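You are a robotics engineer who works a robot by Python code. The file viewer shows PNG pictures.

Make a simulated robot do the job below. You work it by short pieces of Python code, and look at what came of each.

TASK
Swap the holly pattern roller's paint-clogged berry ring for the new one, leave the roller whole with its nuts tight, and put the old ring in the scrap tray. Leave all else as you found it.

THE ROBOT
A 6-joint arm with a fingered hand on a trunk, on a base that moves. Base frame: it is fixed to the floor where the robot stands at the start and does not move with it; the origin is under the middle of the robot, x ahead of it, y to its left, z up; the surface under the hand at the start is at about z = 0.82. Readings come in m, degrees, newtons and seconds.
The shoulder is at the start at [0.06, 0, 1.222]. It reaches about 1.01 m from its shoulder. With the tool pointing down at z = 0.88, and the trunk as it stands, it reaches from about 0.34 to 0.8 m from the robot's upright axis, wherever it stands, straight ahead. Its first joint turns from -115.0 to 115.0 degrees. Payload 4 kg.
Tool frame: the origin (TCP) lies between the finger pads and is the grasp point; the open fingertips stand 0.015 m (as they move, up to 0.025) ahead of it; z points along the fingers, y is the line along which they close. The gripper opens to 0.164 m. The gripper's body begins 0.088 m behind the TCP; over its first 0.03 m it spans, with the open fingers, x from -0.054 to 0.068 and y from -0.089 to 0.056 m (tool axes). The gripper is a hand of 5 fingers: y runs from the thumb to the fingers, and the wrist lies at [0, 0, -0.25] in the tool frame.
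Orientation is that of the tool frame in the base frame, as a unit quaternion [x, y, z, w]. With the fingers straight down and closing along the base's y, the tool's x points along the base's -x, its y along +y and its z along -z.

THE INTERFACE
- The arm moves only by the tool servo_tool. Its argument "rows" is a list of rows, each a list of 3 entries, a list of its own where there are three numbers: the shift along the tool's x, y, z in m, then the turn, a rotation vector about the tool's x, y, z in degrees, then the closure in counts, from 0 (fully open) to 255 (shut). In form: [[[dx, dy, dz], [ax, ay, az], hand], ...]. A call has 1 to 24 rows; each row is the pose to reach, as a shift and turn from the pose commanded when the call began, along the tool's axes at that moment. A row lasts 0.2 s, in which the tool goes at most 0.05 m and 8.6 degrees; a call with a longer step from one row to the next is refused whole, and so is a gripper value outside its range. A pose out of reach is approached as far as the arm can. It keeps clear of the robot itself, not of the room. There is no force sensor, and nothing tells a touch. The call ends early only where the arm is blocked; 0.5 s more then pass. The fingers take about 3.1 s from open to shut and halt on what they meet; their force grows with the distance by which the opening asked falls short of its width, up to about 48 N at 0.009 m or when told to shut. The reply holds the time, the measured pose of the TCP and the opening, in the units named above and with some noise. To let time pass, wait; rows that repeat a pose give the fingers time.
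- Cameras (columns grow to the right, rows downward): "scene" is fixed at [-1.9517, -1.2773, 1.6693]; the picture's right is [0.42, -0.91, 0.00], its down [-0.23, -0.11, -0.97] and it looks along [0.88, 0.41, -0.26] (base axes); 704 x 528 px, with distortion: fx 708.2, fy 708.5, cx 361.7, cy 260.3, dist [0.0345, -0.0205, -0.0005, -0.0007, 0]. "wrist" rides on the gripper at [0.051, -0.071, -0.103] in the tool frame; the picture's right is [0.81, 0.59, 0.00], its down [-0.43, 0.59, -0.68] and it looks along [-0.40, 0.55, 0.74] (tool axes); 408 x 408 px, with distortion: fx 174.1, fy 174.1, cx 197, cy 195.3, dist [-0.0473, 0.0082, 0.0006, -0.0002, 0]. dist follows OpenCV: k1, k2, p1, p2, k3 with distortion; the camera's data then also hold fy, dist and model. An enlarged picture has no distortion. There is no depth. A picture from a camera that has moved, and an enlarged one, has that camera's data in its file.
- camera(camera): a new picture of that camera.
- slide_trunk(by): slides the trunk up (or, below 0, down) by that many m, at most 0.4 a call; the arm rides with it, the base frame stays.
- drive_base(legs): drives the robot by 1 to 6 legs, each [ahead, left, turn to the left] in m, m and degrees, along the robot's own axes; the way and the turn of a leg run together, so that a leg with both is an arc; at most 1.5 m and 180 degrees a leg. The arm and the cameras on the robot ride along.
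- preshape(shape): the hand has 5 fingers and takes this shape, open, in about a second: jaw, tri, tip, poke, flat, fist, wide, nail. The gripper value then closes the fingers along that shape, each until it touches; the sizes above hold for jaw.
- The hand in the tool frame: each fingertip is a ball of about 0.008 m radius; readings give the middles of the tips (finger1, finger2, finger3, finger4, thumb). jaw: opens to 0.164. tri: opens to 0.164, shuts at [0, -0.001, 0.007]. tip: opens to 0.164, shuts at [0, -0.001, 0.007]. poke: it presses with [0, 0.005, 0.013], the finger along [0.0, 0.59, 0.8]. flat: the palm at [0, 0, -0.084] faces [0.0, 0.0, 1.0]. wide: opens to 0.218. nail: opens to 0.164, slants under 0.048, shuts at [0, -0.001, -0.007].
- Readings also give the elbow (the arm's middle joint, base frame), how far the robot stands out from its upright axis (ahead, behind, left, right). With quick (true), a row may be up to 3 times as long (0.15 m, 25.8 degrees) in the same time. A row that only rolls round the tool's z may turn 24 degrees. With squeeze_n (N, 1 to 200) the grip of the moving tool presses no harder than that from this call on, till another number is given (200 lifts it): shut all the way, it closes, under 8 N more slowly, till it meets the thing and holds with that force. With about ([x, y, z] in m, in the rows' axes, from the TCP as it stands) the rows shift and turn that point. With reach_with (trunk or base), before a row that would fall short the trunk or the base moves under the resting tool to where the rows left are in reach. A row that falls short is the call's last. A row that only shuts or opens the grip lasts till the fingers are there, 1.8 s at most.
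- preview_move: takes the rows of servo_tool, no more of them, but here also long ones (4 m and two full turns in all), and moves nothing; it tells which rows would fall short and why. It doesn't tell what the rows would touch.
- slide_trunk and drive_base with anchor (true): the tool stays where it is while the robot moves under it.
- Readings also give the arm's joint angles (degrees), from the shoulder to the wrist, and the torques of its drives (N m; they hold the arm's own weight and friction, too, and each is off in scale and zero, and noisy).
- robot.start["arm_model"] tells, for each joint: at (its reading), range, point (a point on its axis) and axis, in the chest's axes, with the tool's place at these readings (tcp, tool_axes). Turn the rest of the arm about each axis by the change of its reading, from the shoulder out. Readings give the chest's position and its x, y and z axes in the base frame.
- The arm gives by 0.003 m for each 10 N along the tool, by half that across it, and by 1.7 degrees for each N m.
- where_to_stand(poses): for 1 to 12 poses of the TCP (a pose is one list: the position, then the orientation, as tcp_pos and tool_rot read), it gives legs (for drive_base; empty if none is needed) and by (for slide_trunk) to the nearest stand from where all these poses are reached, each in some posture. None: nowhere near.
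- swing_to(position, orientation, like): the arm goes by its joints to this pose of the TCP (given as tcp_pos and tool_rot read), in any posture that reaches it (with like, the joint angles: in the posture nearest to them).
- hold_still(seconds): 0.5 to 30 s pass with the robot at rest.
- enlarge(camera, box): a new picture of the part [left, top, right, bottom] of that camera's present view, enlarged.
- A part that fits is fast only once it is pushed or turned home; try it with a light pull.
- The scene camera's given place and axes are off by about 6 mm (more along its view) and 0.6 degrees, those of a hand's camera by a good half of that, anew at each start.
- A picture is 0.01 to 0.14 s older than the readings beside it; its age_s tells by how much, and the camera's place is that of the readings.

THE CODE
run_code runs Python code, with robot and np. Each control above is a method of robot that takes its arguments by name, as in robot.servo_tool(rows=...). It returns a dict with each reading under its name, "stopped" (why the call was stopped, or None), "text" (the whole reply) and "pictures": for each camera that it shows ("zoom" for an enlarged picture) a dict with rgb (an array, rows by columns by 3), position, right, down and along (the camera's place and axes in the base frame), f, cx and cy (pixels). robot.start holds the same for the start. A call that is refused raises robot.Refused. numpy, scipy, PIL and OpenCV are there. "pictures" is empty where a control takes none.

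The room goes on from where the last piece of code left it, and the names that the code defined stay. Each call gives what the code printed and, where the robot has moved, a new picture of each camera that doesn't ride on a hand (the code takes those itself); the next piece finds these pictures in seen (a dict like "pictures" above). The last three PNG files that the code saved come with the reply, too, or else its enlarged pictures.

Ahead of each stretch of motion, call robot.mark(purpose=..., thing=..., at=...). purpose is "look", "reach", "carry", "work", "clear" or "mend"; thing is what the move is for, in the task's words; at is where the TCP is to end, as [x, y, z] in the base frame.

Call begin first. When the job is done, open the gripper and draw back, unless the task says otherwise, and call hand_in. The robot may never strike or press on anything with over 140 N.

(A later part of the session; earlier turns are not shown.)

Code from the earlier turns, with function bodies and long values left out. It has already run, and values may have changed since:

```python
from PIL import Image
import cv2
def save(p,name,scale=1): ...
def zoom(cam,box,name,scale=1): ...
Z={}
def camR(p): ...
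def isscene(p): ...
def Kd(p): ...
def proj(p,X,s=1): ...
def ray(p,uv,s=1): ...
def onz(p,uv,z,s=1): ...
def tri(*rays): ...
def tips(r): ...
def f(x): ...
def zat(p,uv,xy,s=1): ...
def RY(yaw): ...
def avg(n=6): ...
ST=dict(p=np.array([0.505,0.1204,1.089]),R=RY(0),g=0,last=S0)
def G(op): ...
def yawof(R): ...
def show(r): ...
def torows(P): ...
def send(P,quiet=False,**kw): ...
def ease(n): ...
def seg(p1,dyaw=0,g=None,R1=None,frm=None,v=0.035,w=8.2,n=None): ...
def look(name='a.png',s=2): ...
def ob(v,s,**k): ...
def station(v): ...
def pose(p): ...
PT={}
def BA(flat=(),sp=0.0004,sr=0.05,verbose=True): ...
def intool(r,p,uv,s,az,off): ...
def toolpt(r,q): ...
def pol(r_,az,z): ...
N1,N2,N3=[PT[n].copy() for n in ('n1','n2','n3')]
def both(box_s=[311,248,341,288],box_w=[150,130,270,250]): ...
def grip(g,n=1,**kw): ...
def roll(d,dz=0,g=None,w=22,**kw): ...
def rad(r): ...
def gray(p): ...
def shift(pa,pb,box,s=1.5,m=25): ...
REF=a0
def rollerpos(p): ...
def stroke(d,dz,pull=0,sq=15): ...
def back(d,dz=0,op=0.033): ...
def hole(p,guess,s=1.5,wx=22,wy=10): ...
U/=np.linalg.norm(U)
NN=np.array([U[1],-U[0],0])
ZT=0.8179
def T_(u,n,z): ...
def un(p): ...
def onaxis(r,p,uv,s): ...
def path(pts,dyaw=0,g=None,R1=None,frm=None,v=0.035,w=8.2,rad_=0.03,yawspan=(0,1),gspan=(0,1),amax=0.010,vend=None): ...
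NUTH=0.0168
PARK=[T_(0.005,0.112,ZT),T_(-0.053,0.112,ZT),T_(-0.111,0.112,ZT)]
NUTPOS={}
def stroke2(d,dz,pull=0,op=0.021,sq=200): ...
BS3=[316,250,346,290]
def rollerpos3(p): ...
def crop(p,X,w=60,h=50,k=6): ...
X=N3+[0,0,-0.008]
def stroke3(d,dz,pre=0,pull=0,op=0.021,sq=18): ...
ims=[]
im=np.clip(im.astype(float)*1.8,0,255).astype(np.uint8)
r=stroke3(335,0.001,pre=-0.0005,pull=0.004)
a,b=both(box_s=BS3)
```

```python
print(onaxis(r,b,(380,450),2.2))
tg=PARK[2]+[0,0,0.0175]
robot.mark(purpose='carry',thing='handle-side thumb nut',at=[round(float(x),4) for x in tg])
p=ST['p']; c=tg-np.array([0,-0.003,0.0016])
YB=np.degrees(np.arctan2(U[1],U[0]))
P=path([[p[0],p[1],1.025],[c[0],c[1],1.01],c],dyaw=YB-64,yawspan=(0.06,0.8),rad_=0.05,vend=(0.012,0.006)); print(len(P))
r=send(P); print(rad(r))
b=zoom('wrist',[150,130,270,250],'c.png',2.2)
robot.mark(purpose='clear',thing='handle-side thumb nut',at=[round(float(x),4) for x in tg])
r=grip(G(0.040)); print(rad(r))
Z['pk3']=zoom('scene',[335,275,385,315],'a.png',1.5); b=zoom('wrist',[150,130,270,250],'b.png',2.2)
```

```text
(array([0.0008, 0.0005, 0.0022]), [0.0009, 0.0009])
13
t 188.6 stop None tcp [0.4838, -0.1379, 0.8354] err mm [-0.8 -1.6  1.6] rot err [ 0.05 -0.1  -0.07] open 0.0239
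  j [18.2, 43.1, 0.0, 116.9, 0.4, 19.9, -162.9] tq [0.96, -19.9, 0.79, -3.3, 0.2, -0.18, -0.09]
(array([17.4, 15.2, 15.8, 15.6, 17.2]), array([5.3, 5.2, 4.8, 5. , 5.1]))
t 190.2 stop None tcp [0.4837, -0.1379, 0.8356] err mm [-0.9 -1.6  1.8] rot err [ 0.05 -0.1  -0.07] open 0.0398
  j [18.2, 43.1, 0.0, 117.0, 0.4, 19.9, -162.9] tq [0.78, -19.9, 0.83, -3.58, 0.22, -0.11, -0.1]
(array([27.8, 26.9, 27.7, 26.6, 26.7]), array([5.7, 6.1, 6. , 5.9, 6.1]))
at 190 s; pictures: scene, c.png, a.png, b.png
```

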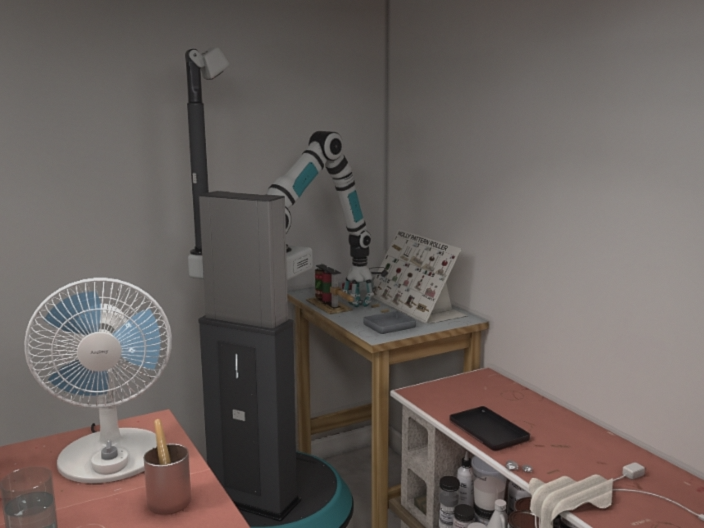

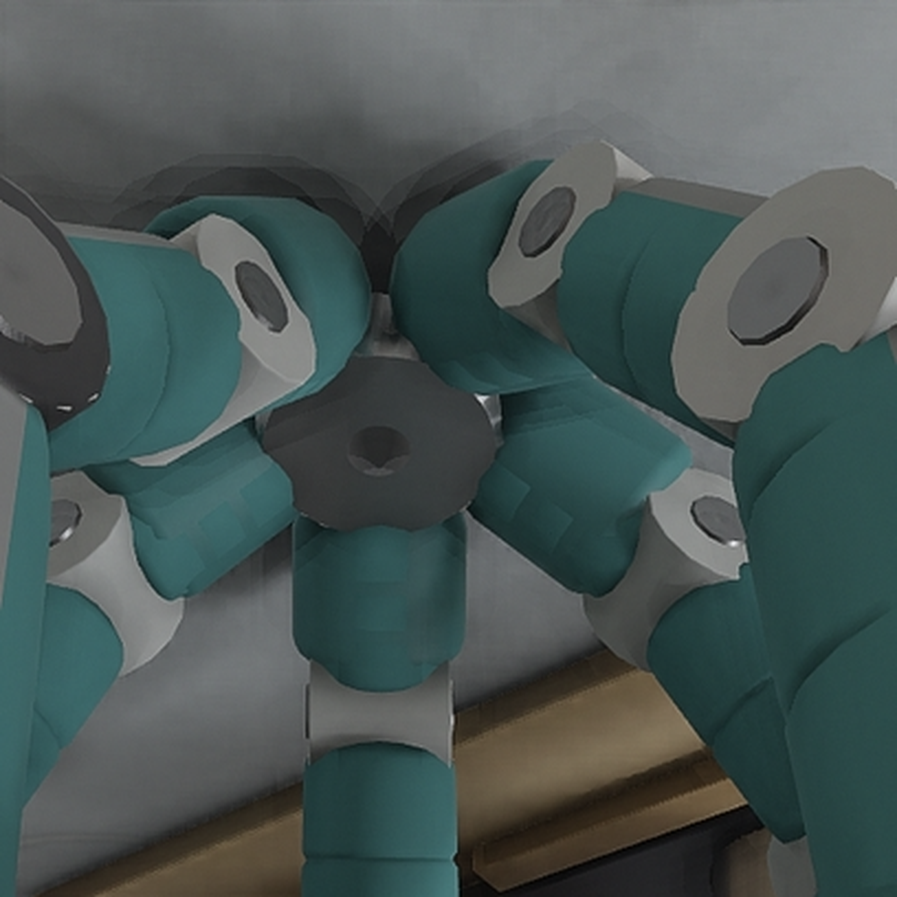

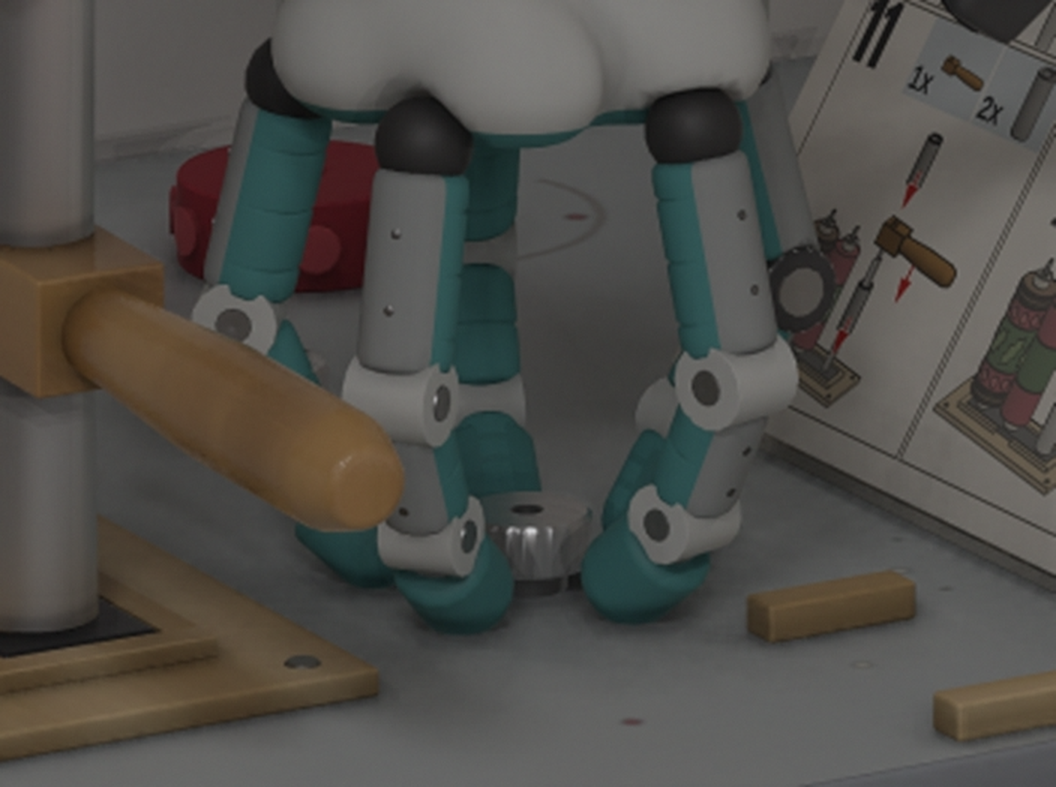

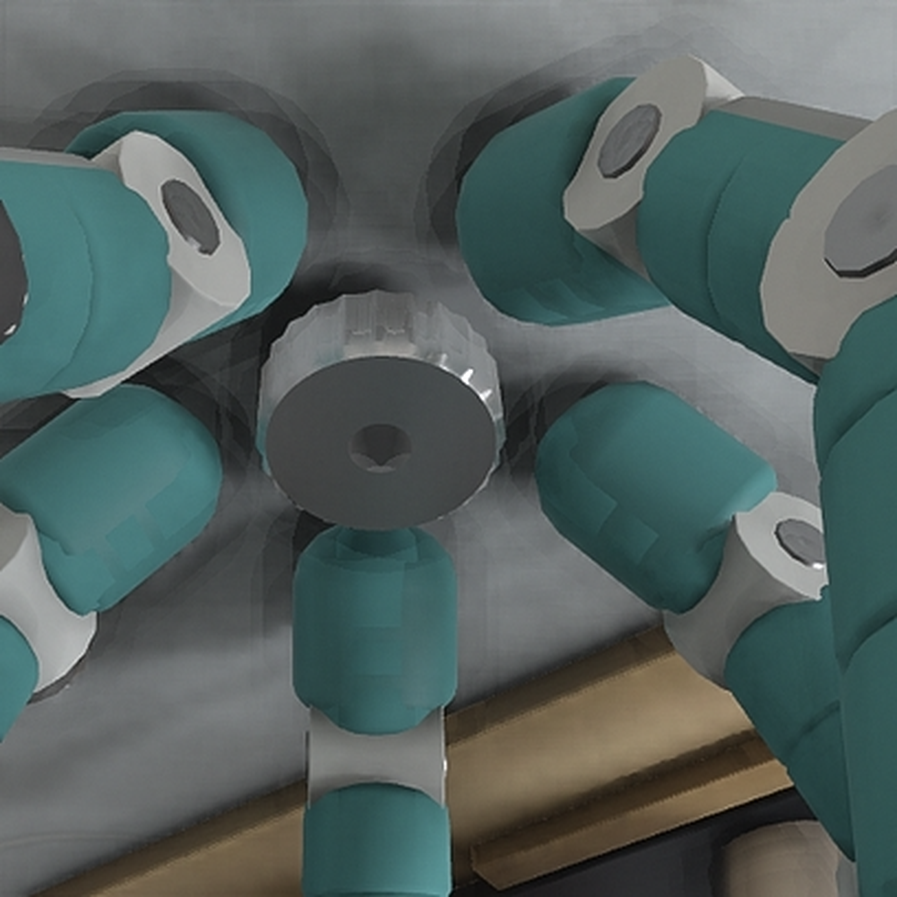

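```python
NUTPOS[3]=onz(b,(381,448),ZT+NUTH,2.2); print(NUTPOS[3], tri(ray(b,(381,448),2.2),ray(Z['pk3'],(527,509),1.5)))
print('tray',[un(onz(Z['table'],uv,ZT+0.025,1.5)) for uv in [(400,392),(485,440),(652,404),(558,360)]])
print('bar',[un(PT[n]) for n in ('bA','bB','bD')])
tg=T_(-0.056,-0.0025,0.970)
robot.mark(purpose='reach',thing='top bar',at=[round(float(x),4) for x in tg])
OFF=np.array([-0.0006,-0.0016,0.0017])
p=ST['p']; c=tg-OFF
P=path([[p[0],p[1],1.03],[c[0],c[1],1.03],[c[0],c[1],1.01]],rad_=0.05); print(len(P))
r=send(P)
r=robot.preshape(shape='tri'); ST['g']=0; show(r)
Z['w4']=zoom('wrist',[100,70,310,280],'b.png',2.5); a=zoom('scene',[311,248,341,288],'a.png',1.5); Z['s4']=a; ST4=r
```

```text
[ 0.4833 -0.1392  0.8347] (array([ 0.4832, -0.1389,  0.8344]), [0.0, 0.0])
tray [array([-0.3143,  0.0099,  0.8429]), array([-0.4403,  0.0096,  0.8429]), array([-0.4327,  0.1613,  0.8429]), array([-0.3073,  0.1567,  0.8429])]
bar [array([ 0.019 , -0.0169,  0.9675]), array([0.0191, 0.017 , 0.9675]), array([-0.1309,  0.016 ,  0.9676])]
13
t 193.1 stop None tcp [0.4241, -0.0281, 1.0131] err mm [ 0.1 -1.8  3.1] rot err [ 0.    0.   -0.07] open 0.0403
  j [4.5, 8.6, 0.0, 134.8, 0.1, 36.6, -148.9] tq [1.46, -12.33, 0.66, -5.97, 0.28, -0.13, -0.15]
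t 194.0 stop None tcp [0.4239, -0.0278, 1.0127] err mm [-0.1 -1.5  2.7] rot err [ 0.05 -0.1  -0.07] open 0.1553
  j [4.5, 8.7, 0.0, 134.8, 0.2, 36.4, -149.0] tq [0.97, -12.24, 0.77, -5.97, 0.19, -0.07, -0.09]
at 194 s; pictures: scene, b.png, a.png
```

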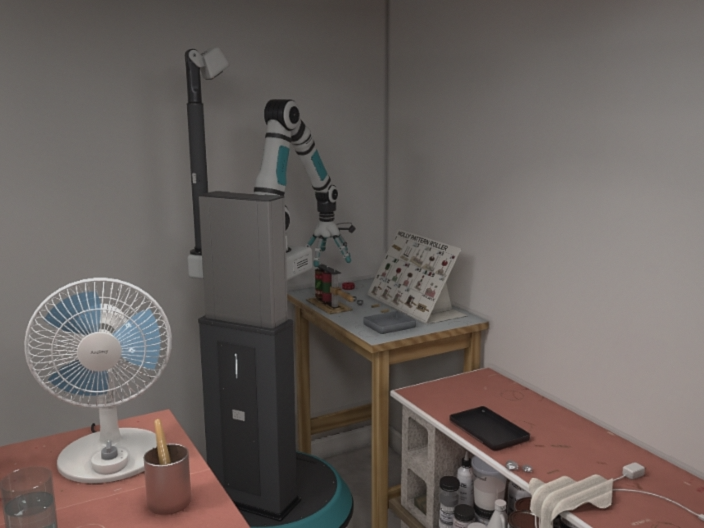

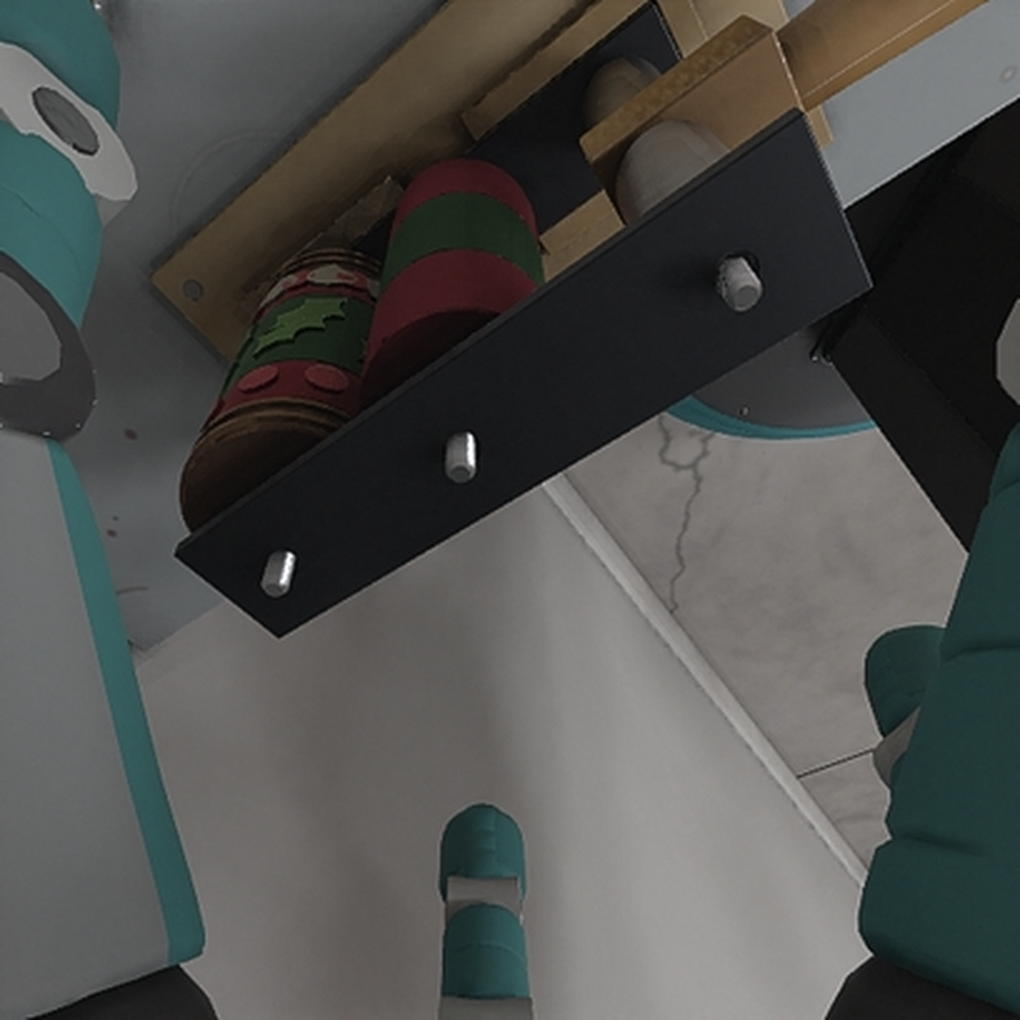

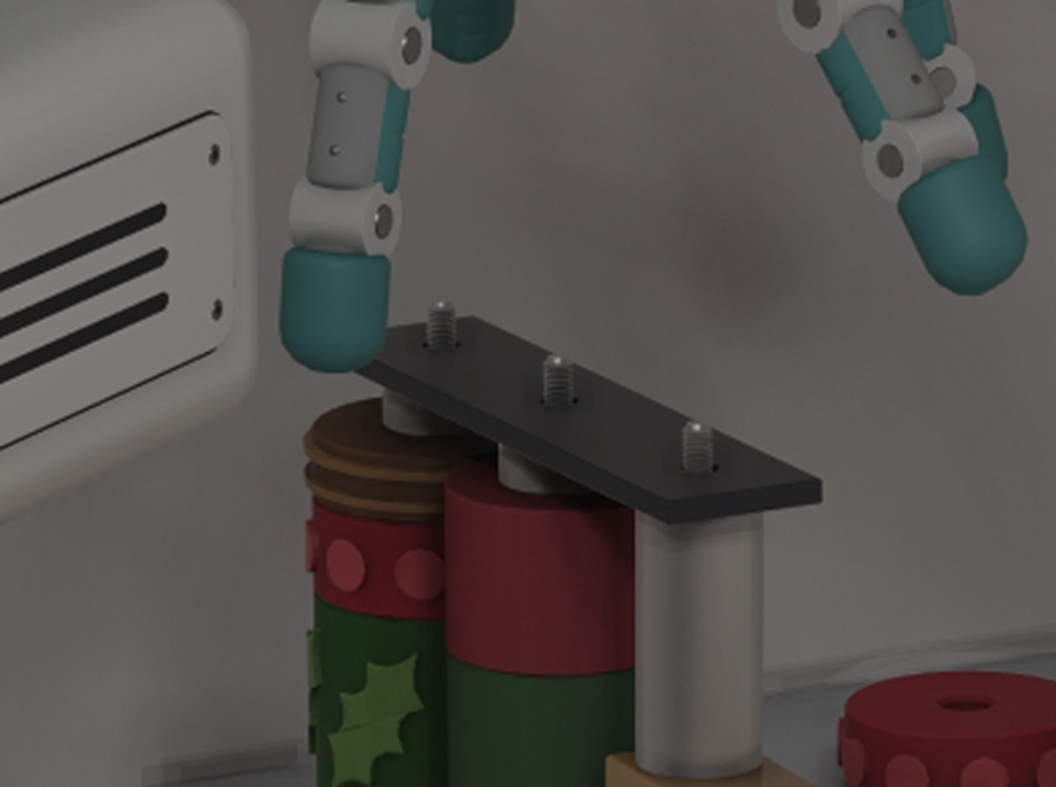

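```python
print([un(onz(Z['w4'],uv,0.9675,2.5)) for uv in [(176,556),(280,637),(872,285),(803,115)]])
for uw,us in [((274,587),(441,303)),((459,473),(558,357)),((742,293),(697,424))]:
    X_,e=tri(ray(Z['w4'],uw,2.5),ray(Z['s4'],us,1.5)); print(X_,un(X_),e)
OFF=np.array([-0.0003,-0.0016,0.0022]); c=tg-OFF
P=seg(c,g=G(0.054),n=10); P=[(q,R,G(0.054) if i>0 else G(0.054)) for i,(q,R,g) in enumerate(P)]
r=send(P); print(r['fingertips'])
a,b=both(box_w=[130,110,290,270])
```

```text
[array([0.0195, 0.0159, 0.9675]), array([ 0.0189, -0.0174,  0.9675]), array([-0.1319, -0.0166,  0.9675]), array([-0.1315,  0.0168,  0.9675])]
[0.4588 0.0173 0.9761] [ 0.0014 -0.      0.9761] [0.0001, 0.0001]
[ 0.4282 -0.0253  0.9766] [-0.0511 -0.0001  0.9766] [0.0002, 0.0002]
[ 0.3931 -0.0746  0.9766] [-0.1116 -0.      0.9766] [0.0006, 0.0006]
t 196.6 stop None tcp [0.4234, -0.0293, 0.9698] err mm [-0.3 -3.   2. ] rot err [ 0.05 -0.1  -0.07] open 0.0562
  j [4.7, 15.2, 0.0, 135.2, 0.2, 29.6, -149.2] tq [0.76, -13.14, 0.83, -4.79, 0.2, -0.11, -0.07]
[[0.1129, -0.0373, -0.0108], [0.0201, 0.0268, 0.0068], [-0.0201, 0.0268, 0.0066], [-0.1108, -0.0375, -0.01], [-0.0002, -0.0376, 0.006]]
at 197 s; pictures: scene, a.png, b.png
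```

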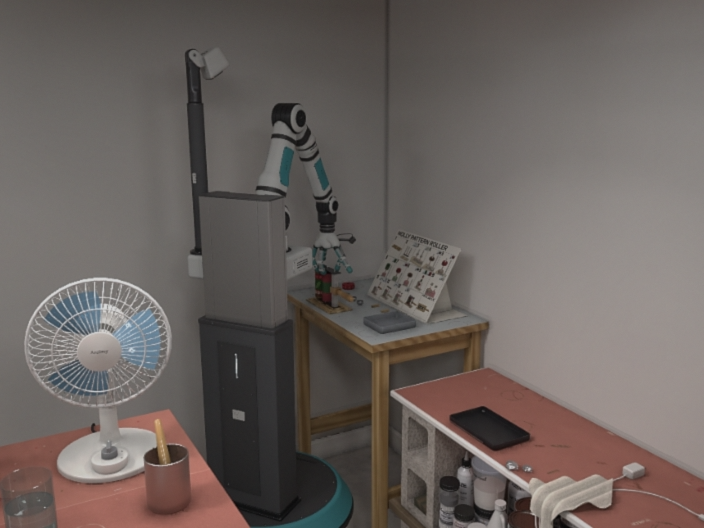

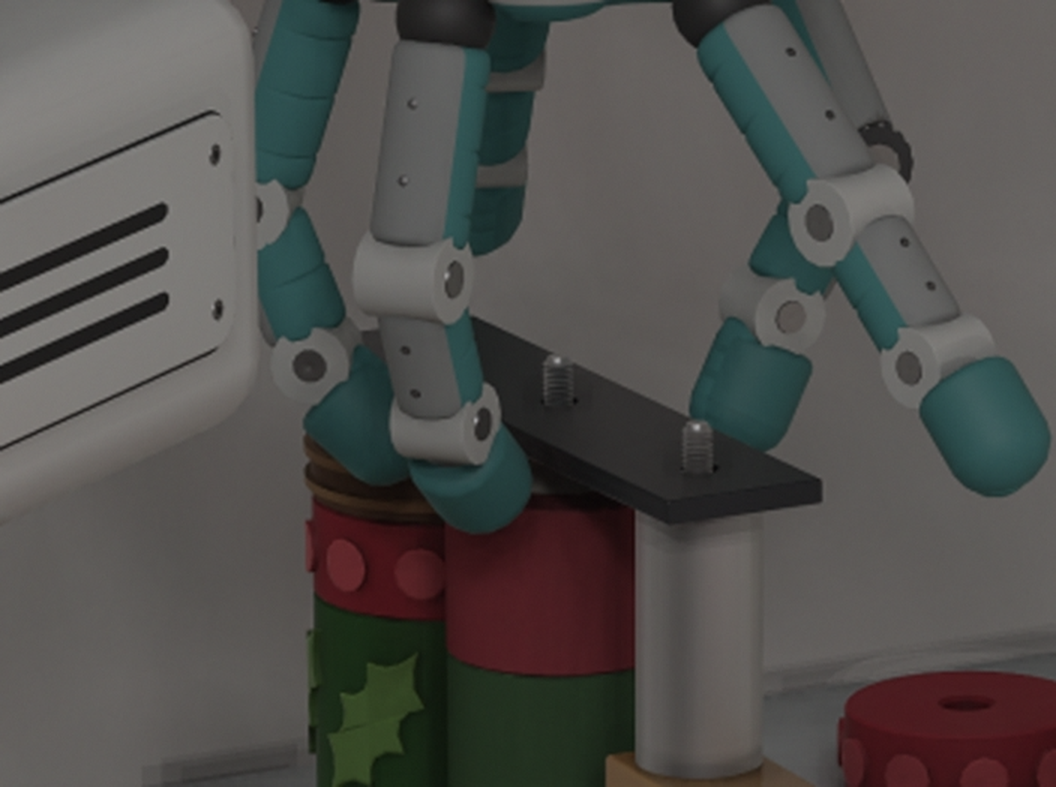

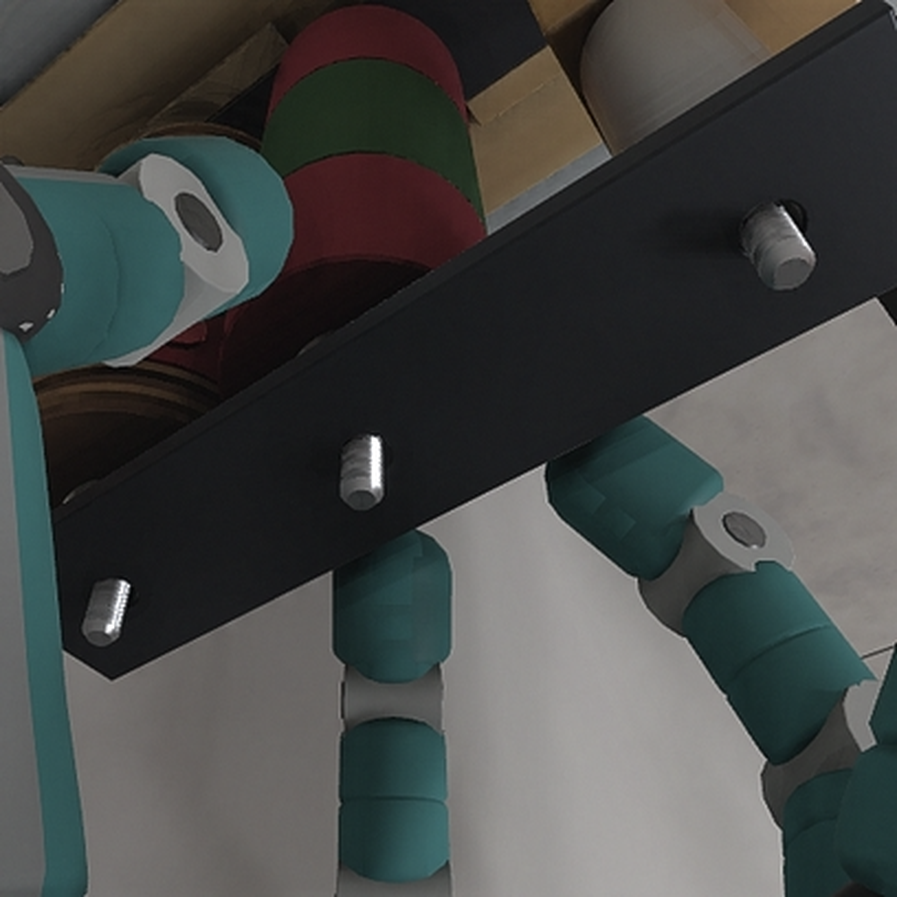

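```python
r=grip(G(0.030),squeeze_n=12); print(r['fingertips'])
a,b=both(box_w=[130,110,290,270])
```

```text
t 198.1 stop None tcp [0.4237, -0.0282, 0.969] err mm [-0.  -1.9  1.2] rot err [ 0.05 -0.1  -0.07] open 0.0334
  j [4.7, 15.3, 0.0, 135.2, 0.2, 29.5, -149.3] tq [0.96, -14.15, 0.74, -4.3, 0.34, 0.11, -0.12]
[[0.1012, -0.0324, -0.0011], [0.009, 0.0127, 0.0027], [-0.0109, 0.0163, 0.0031], [-0.1036, -0.0338, -0.0034], [-0.0002, -0.0205, 0.0046]]
at 198 s; pictures: scene, a.png, b.png
```

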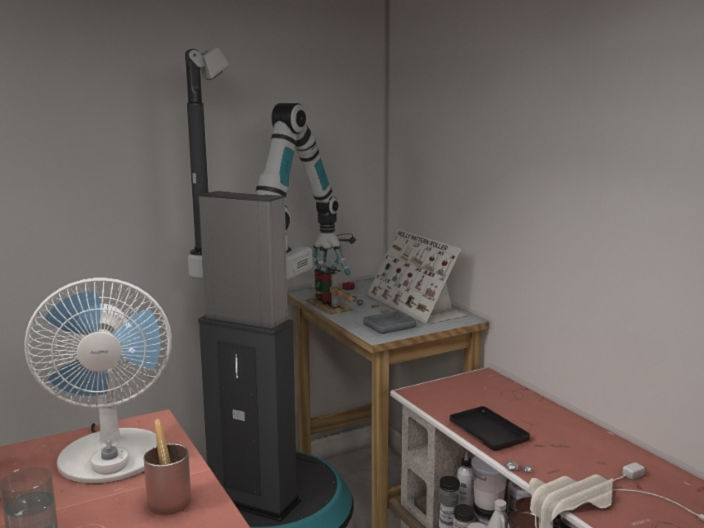

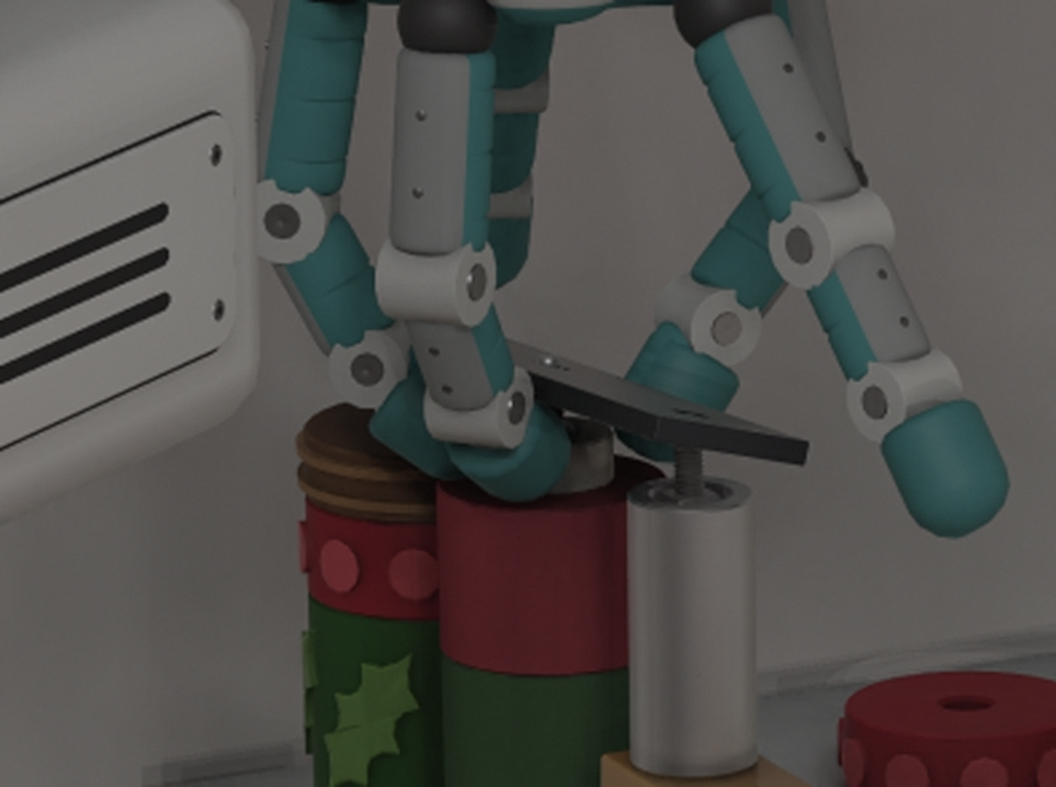

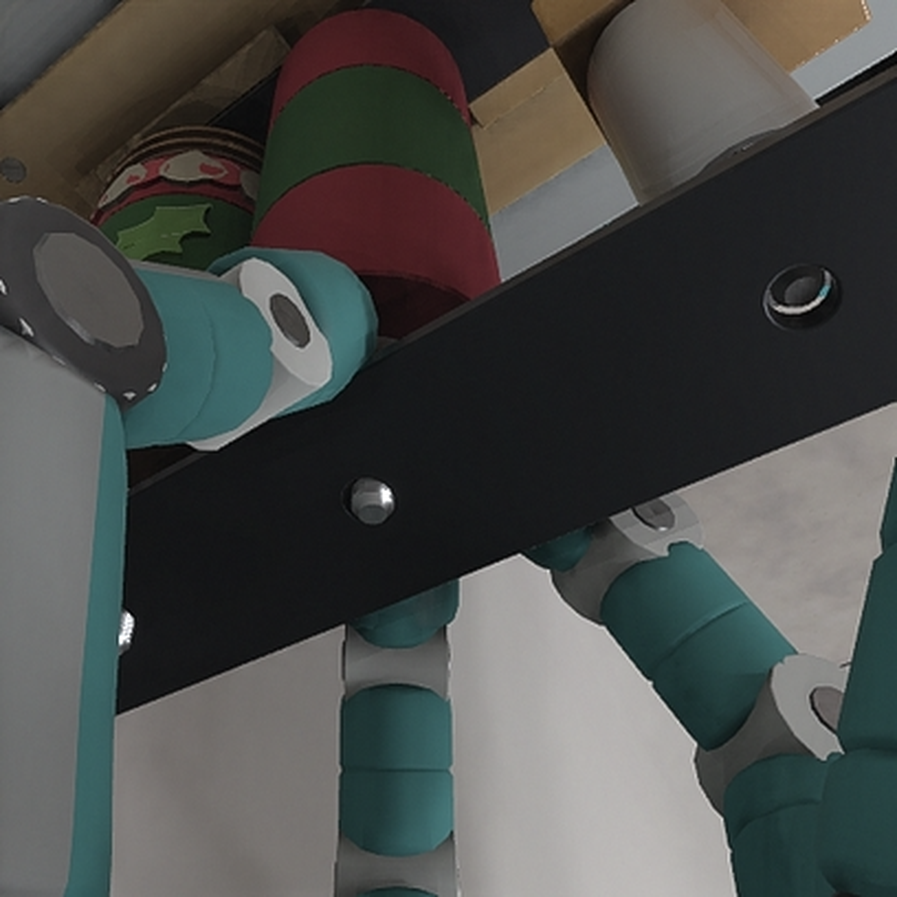

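```python
robot.mark(purpose='mend',thing='top bar',at=[round(float(x),4) for x in tg])
r=send([(ST['p'],ST['R'],G(o)) for o in (0.038,0.043,0.048,0.054)]); print(r['fingertips'])
a,b=both(box_w=[130,110,290,270]); print(rollerpos(a))
```

```text
t 200.3 stop None tcp [0.425, -0.0291, 0.9696] err mm [ 1.3 -2.8  1.8] rot err [ 0.05 -0.1  -0.07] open 0.055
  j [4.7, 15.2, 0.0, 135.2, 0.2, 29.6, -149.2] tq [0.93, -13.08, 0.72, -5.17, 0.23, -0.09, -0.1]
[[0.1102, -0.0362, -0.0082], [0.0212, 0.0277, 0.0055], [-0.0198, 0.0281, 0.0057], [-0.1071, -0.0356, -0.0058], [-0.0003, -0.0353, 0.0056]]
{'pat': array([-0.52, -0.16,  0.96]), 'bar': array([0.  , 0.49, 0.98])}
at 200 s; pictures: scene, a.png, b.png
```

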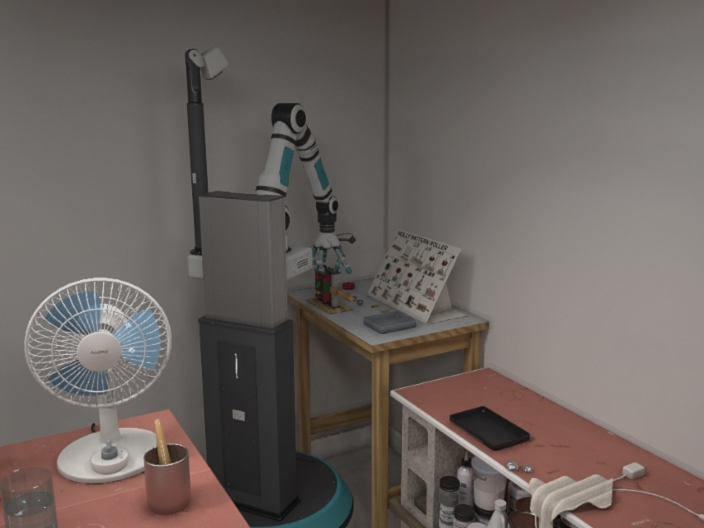

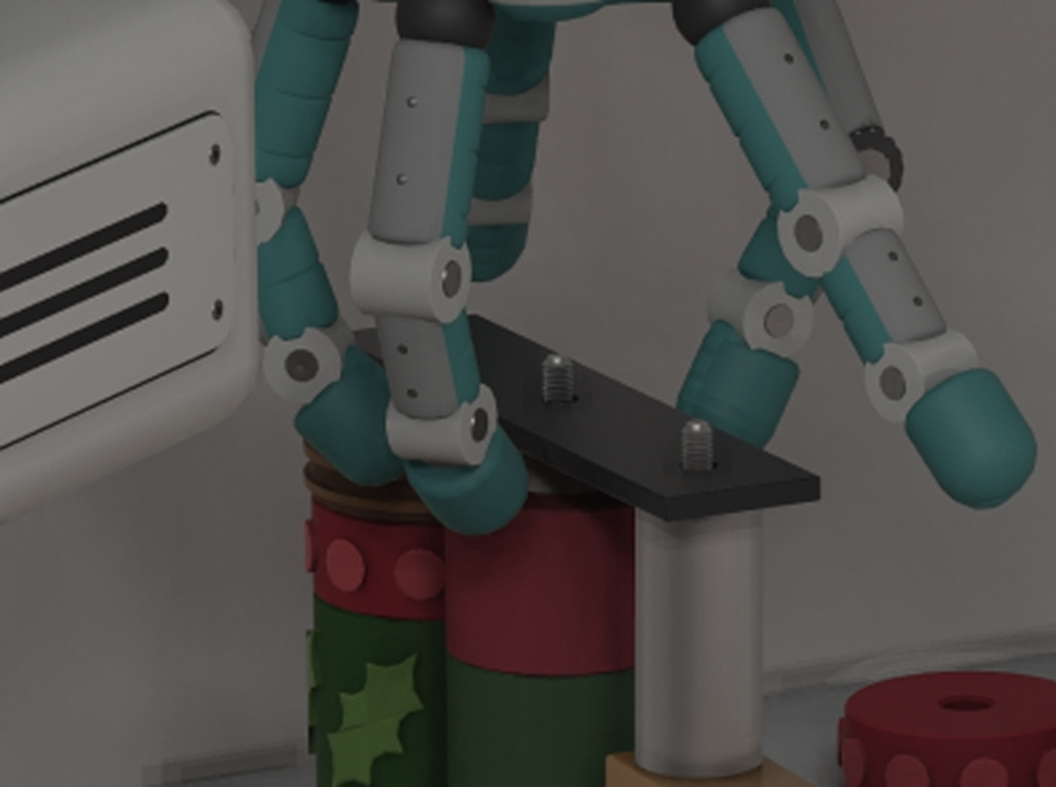

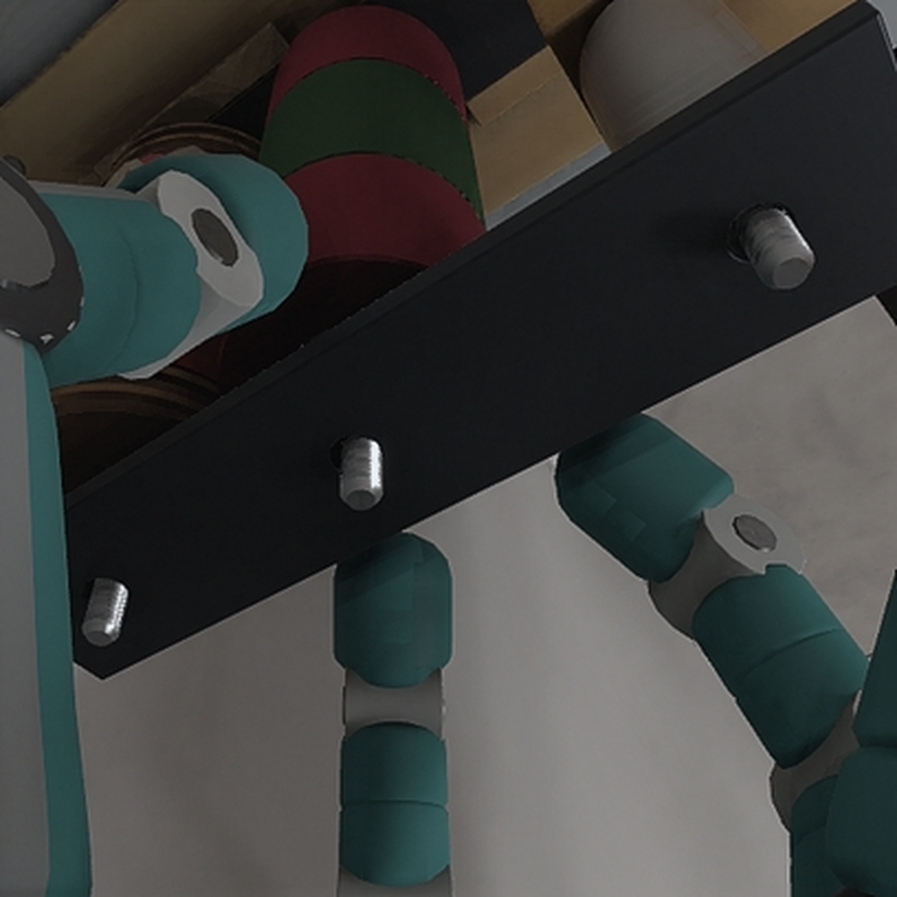

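```python
robot.mark(purpose='reach',thing='top bar',at=[round(float(x),4) for x in tg+[0,0,0.0022]])
P=seg(ST['p']+[0,0,0.0027],n=1); P+=[(P[-1][0],P[-1][1],G(0.035))]
r=send(P,squeeze_n=7); print(r['fingertips'])
a,b=both(box_w=[130,110,290,270]); print(rollerpos(a))
```

```text
t 202.0 stop None tcp [0.4224, -0.0274, 0.9712] err mm [-1.3 -1.1  0.7] rot err [ 0.05 -0.1  -0.07] open 0.0388
  j [4.5, 14.8, 0.0, 135.2, 0.2, 29.9, -149.0] tq [0.78, -12.93, 0.77, -5.26, 0.24, -0.11, -0.12]
[[0.1007, -0.0334, -0.0012], [0.014, 0.0204, 0.0046], [-0.0138, 0.0194, 0.0056], [-0.101, -0.033, -0.0003], [0.0006, -0.0232, 0.0051]]
{'pat': array([-0.53, -0.04,  0.97]), 'bar': array([-0.85,  0.48,  0.97])}
at 202 s; pictures: scene, a.png, b.png
```

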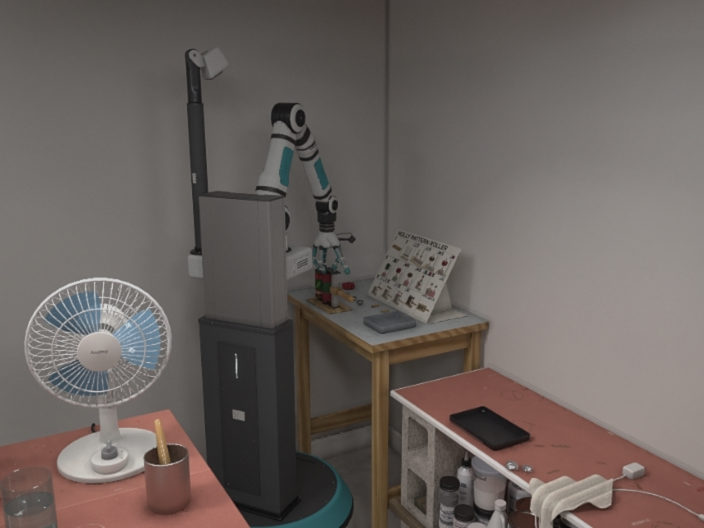

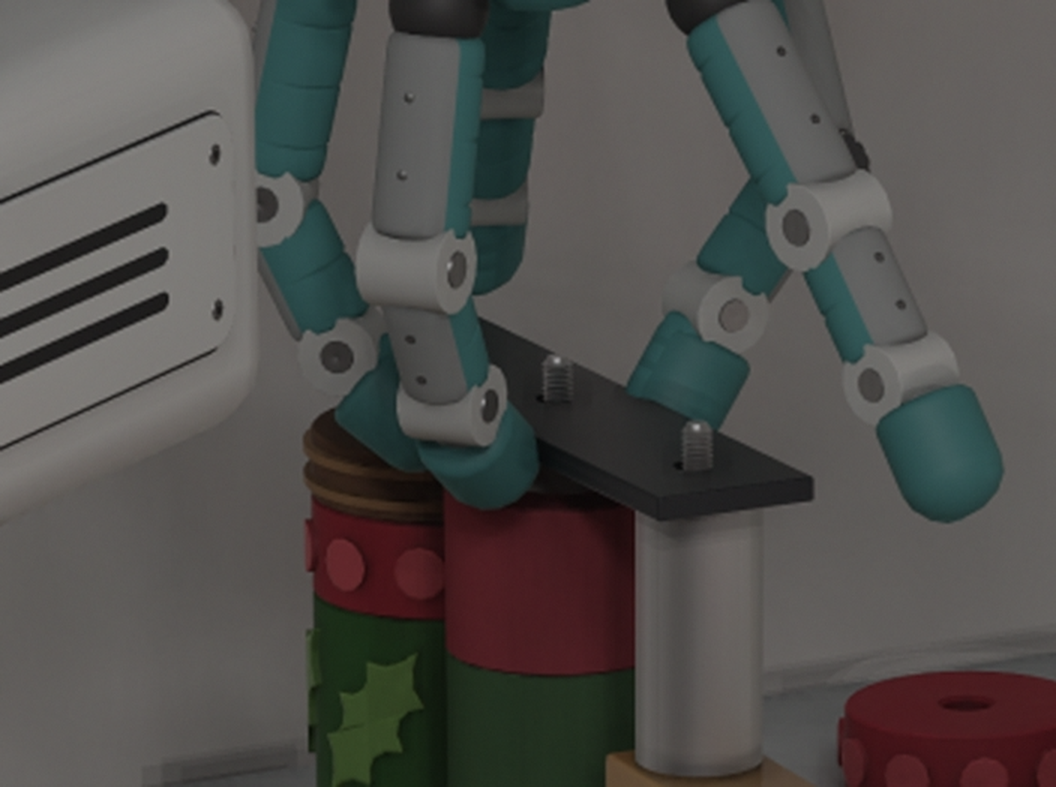

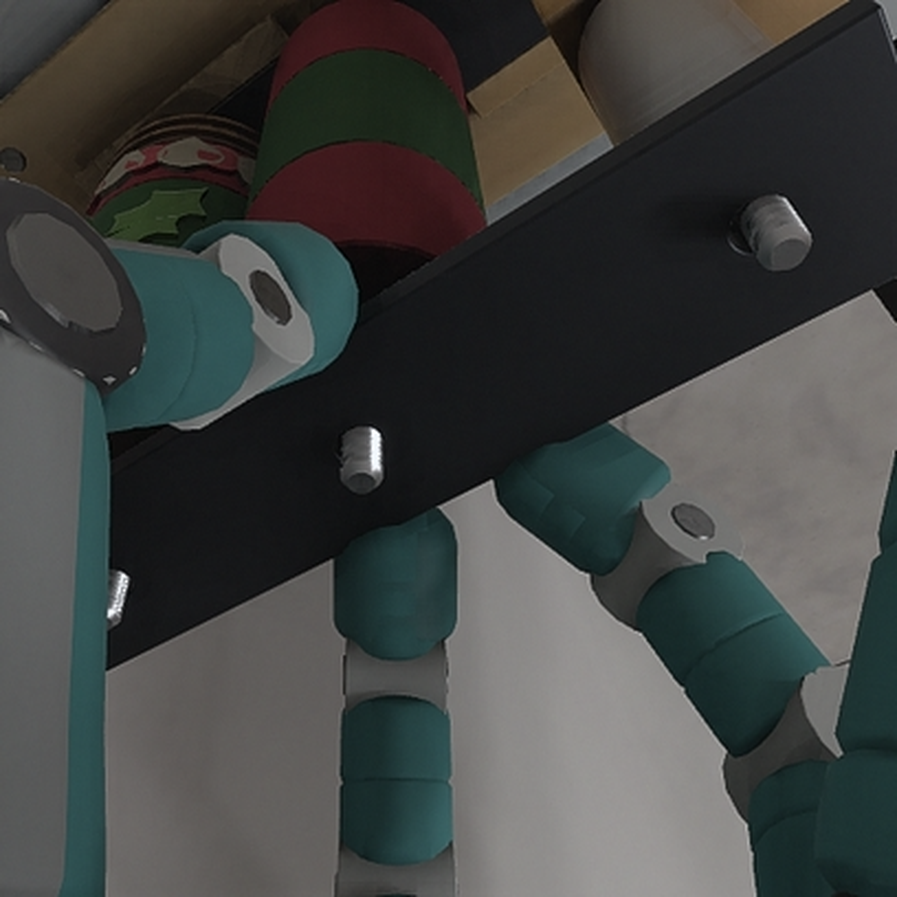

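```python
BARGRIP=dict(r=r,p=ST['p'].copy(),w=b,s=a)
robot.mark(purpose='carry',thing='top bar',at=[round(float(x),4) for x in T_(-0.201,0.146,0.834)])
p=ST['p']
P=[(p+NN*0.0005+[0,0,z],ST['R'],ST['g']) for z in (0.002,0.005,0.009,0.014,0.019,0.022)]
r=send(P); print(r['fingertips'])
a,b=both(box_w=[130,110,290,270]); print(rollerpos(a))
```

```text
t 203.5 stop None tcp [0.4225, -0.0291, 0.9943] err mm [-1.6 -2.5  1.8] rot err [ 0.05 -0.1  -0.07] open 0.0363
  j [4.6, 11.4, 0.0, 135.1, 0.2, 33.4, -149.1] tq [0.49, -12.43, 0.7, -5.86, 0.2, -0.01, -0.08]
[[0.0877, -0.0283, 0.0049], [0.0135, 0.02, 0.0053], [-0.0138, 0.0194, 0.0056], [-0.0946, -0.0313, 0.0029], [-0.0008, -0.0239, 0.0065]]
{'pat': array([-0.52, -0.12,  0.99]), 'bar': array([-0.61,  0.93,  0.6 ])}
at 204 s; pictures: scene, a.png, b.png
```

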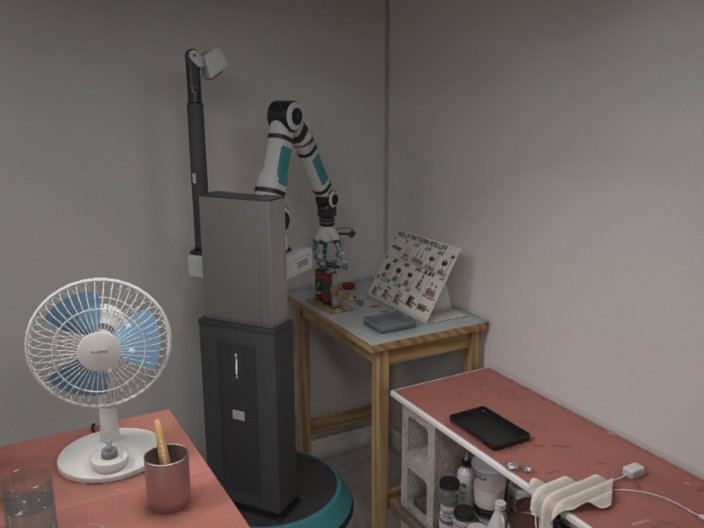

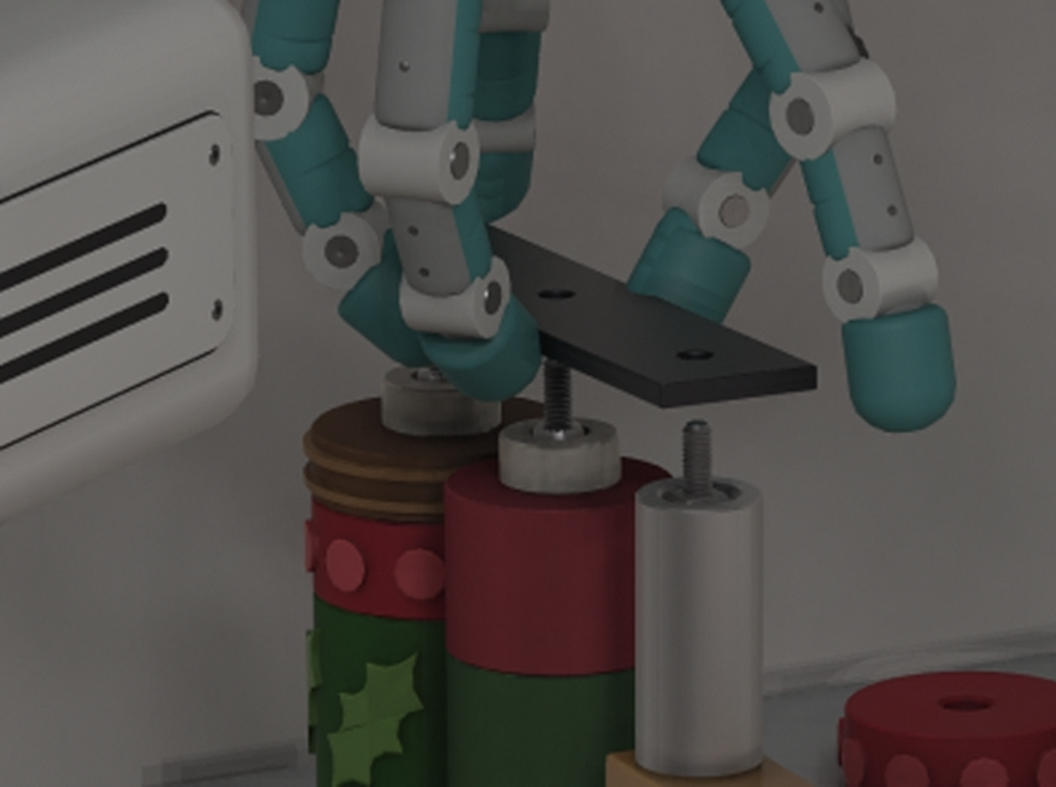

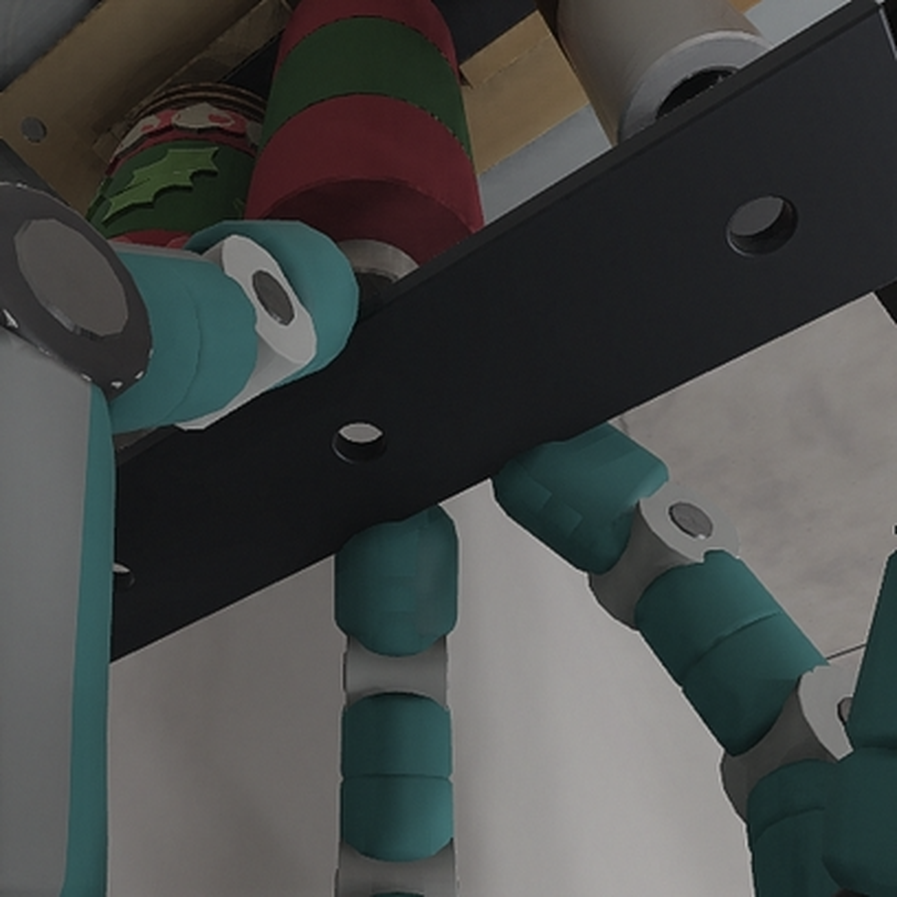

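```python
BARUP=dict(r=r,p=ST['p'].copy(),w=b,s=a)
tg=T_(-0.201,0.146,0.8346); c=tg-np.array([-0.0008,-0.002,0.0016])
p=ST['p']
P=path([[p[0],p[1],1.012],[c[0],c[1],0.99],c],rad_=0.05,v=0.028,amax=0.007,vend=(0.012,0.005)); print(len(P))
r=send(P); print(r['fingertips'])
Z['bk']=zoom('scene',[345,280,395,320],'a.png',1.5); b=zoom('wrist',[130,110,290,270],'b.png',2.2)
```

```text
19
t 207.7 stop None tcp [0.4602, -0.2322, 0.8353] err mm [-0.5 -2.   2.3] rot err [-0.72  0.4  -0.43] open 0.0362
  j [29.8, 44.4, 0.0, 113.5, -2.1, 22.1, -172.0] tq [0.91, -20.76, 0.71, -3.77, 0.23, -0.21, -0.13]
[[0.0877, -0.0283, 0.0049], [0.0134, 0.0199, 0.0052], [-0.0138, 0.0194, 0.0056], [-0.0946, -0.0313, 0.0029], [0.0002, -0.0235, 0.0059]]
at 208 s; pictures: scene, a.png, b.png
```

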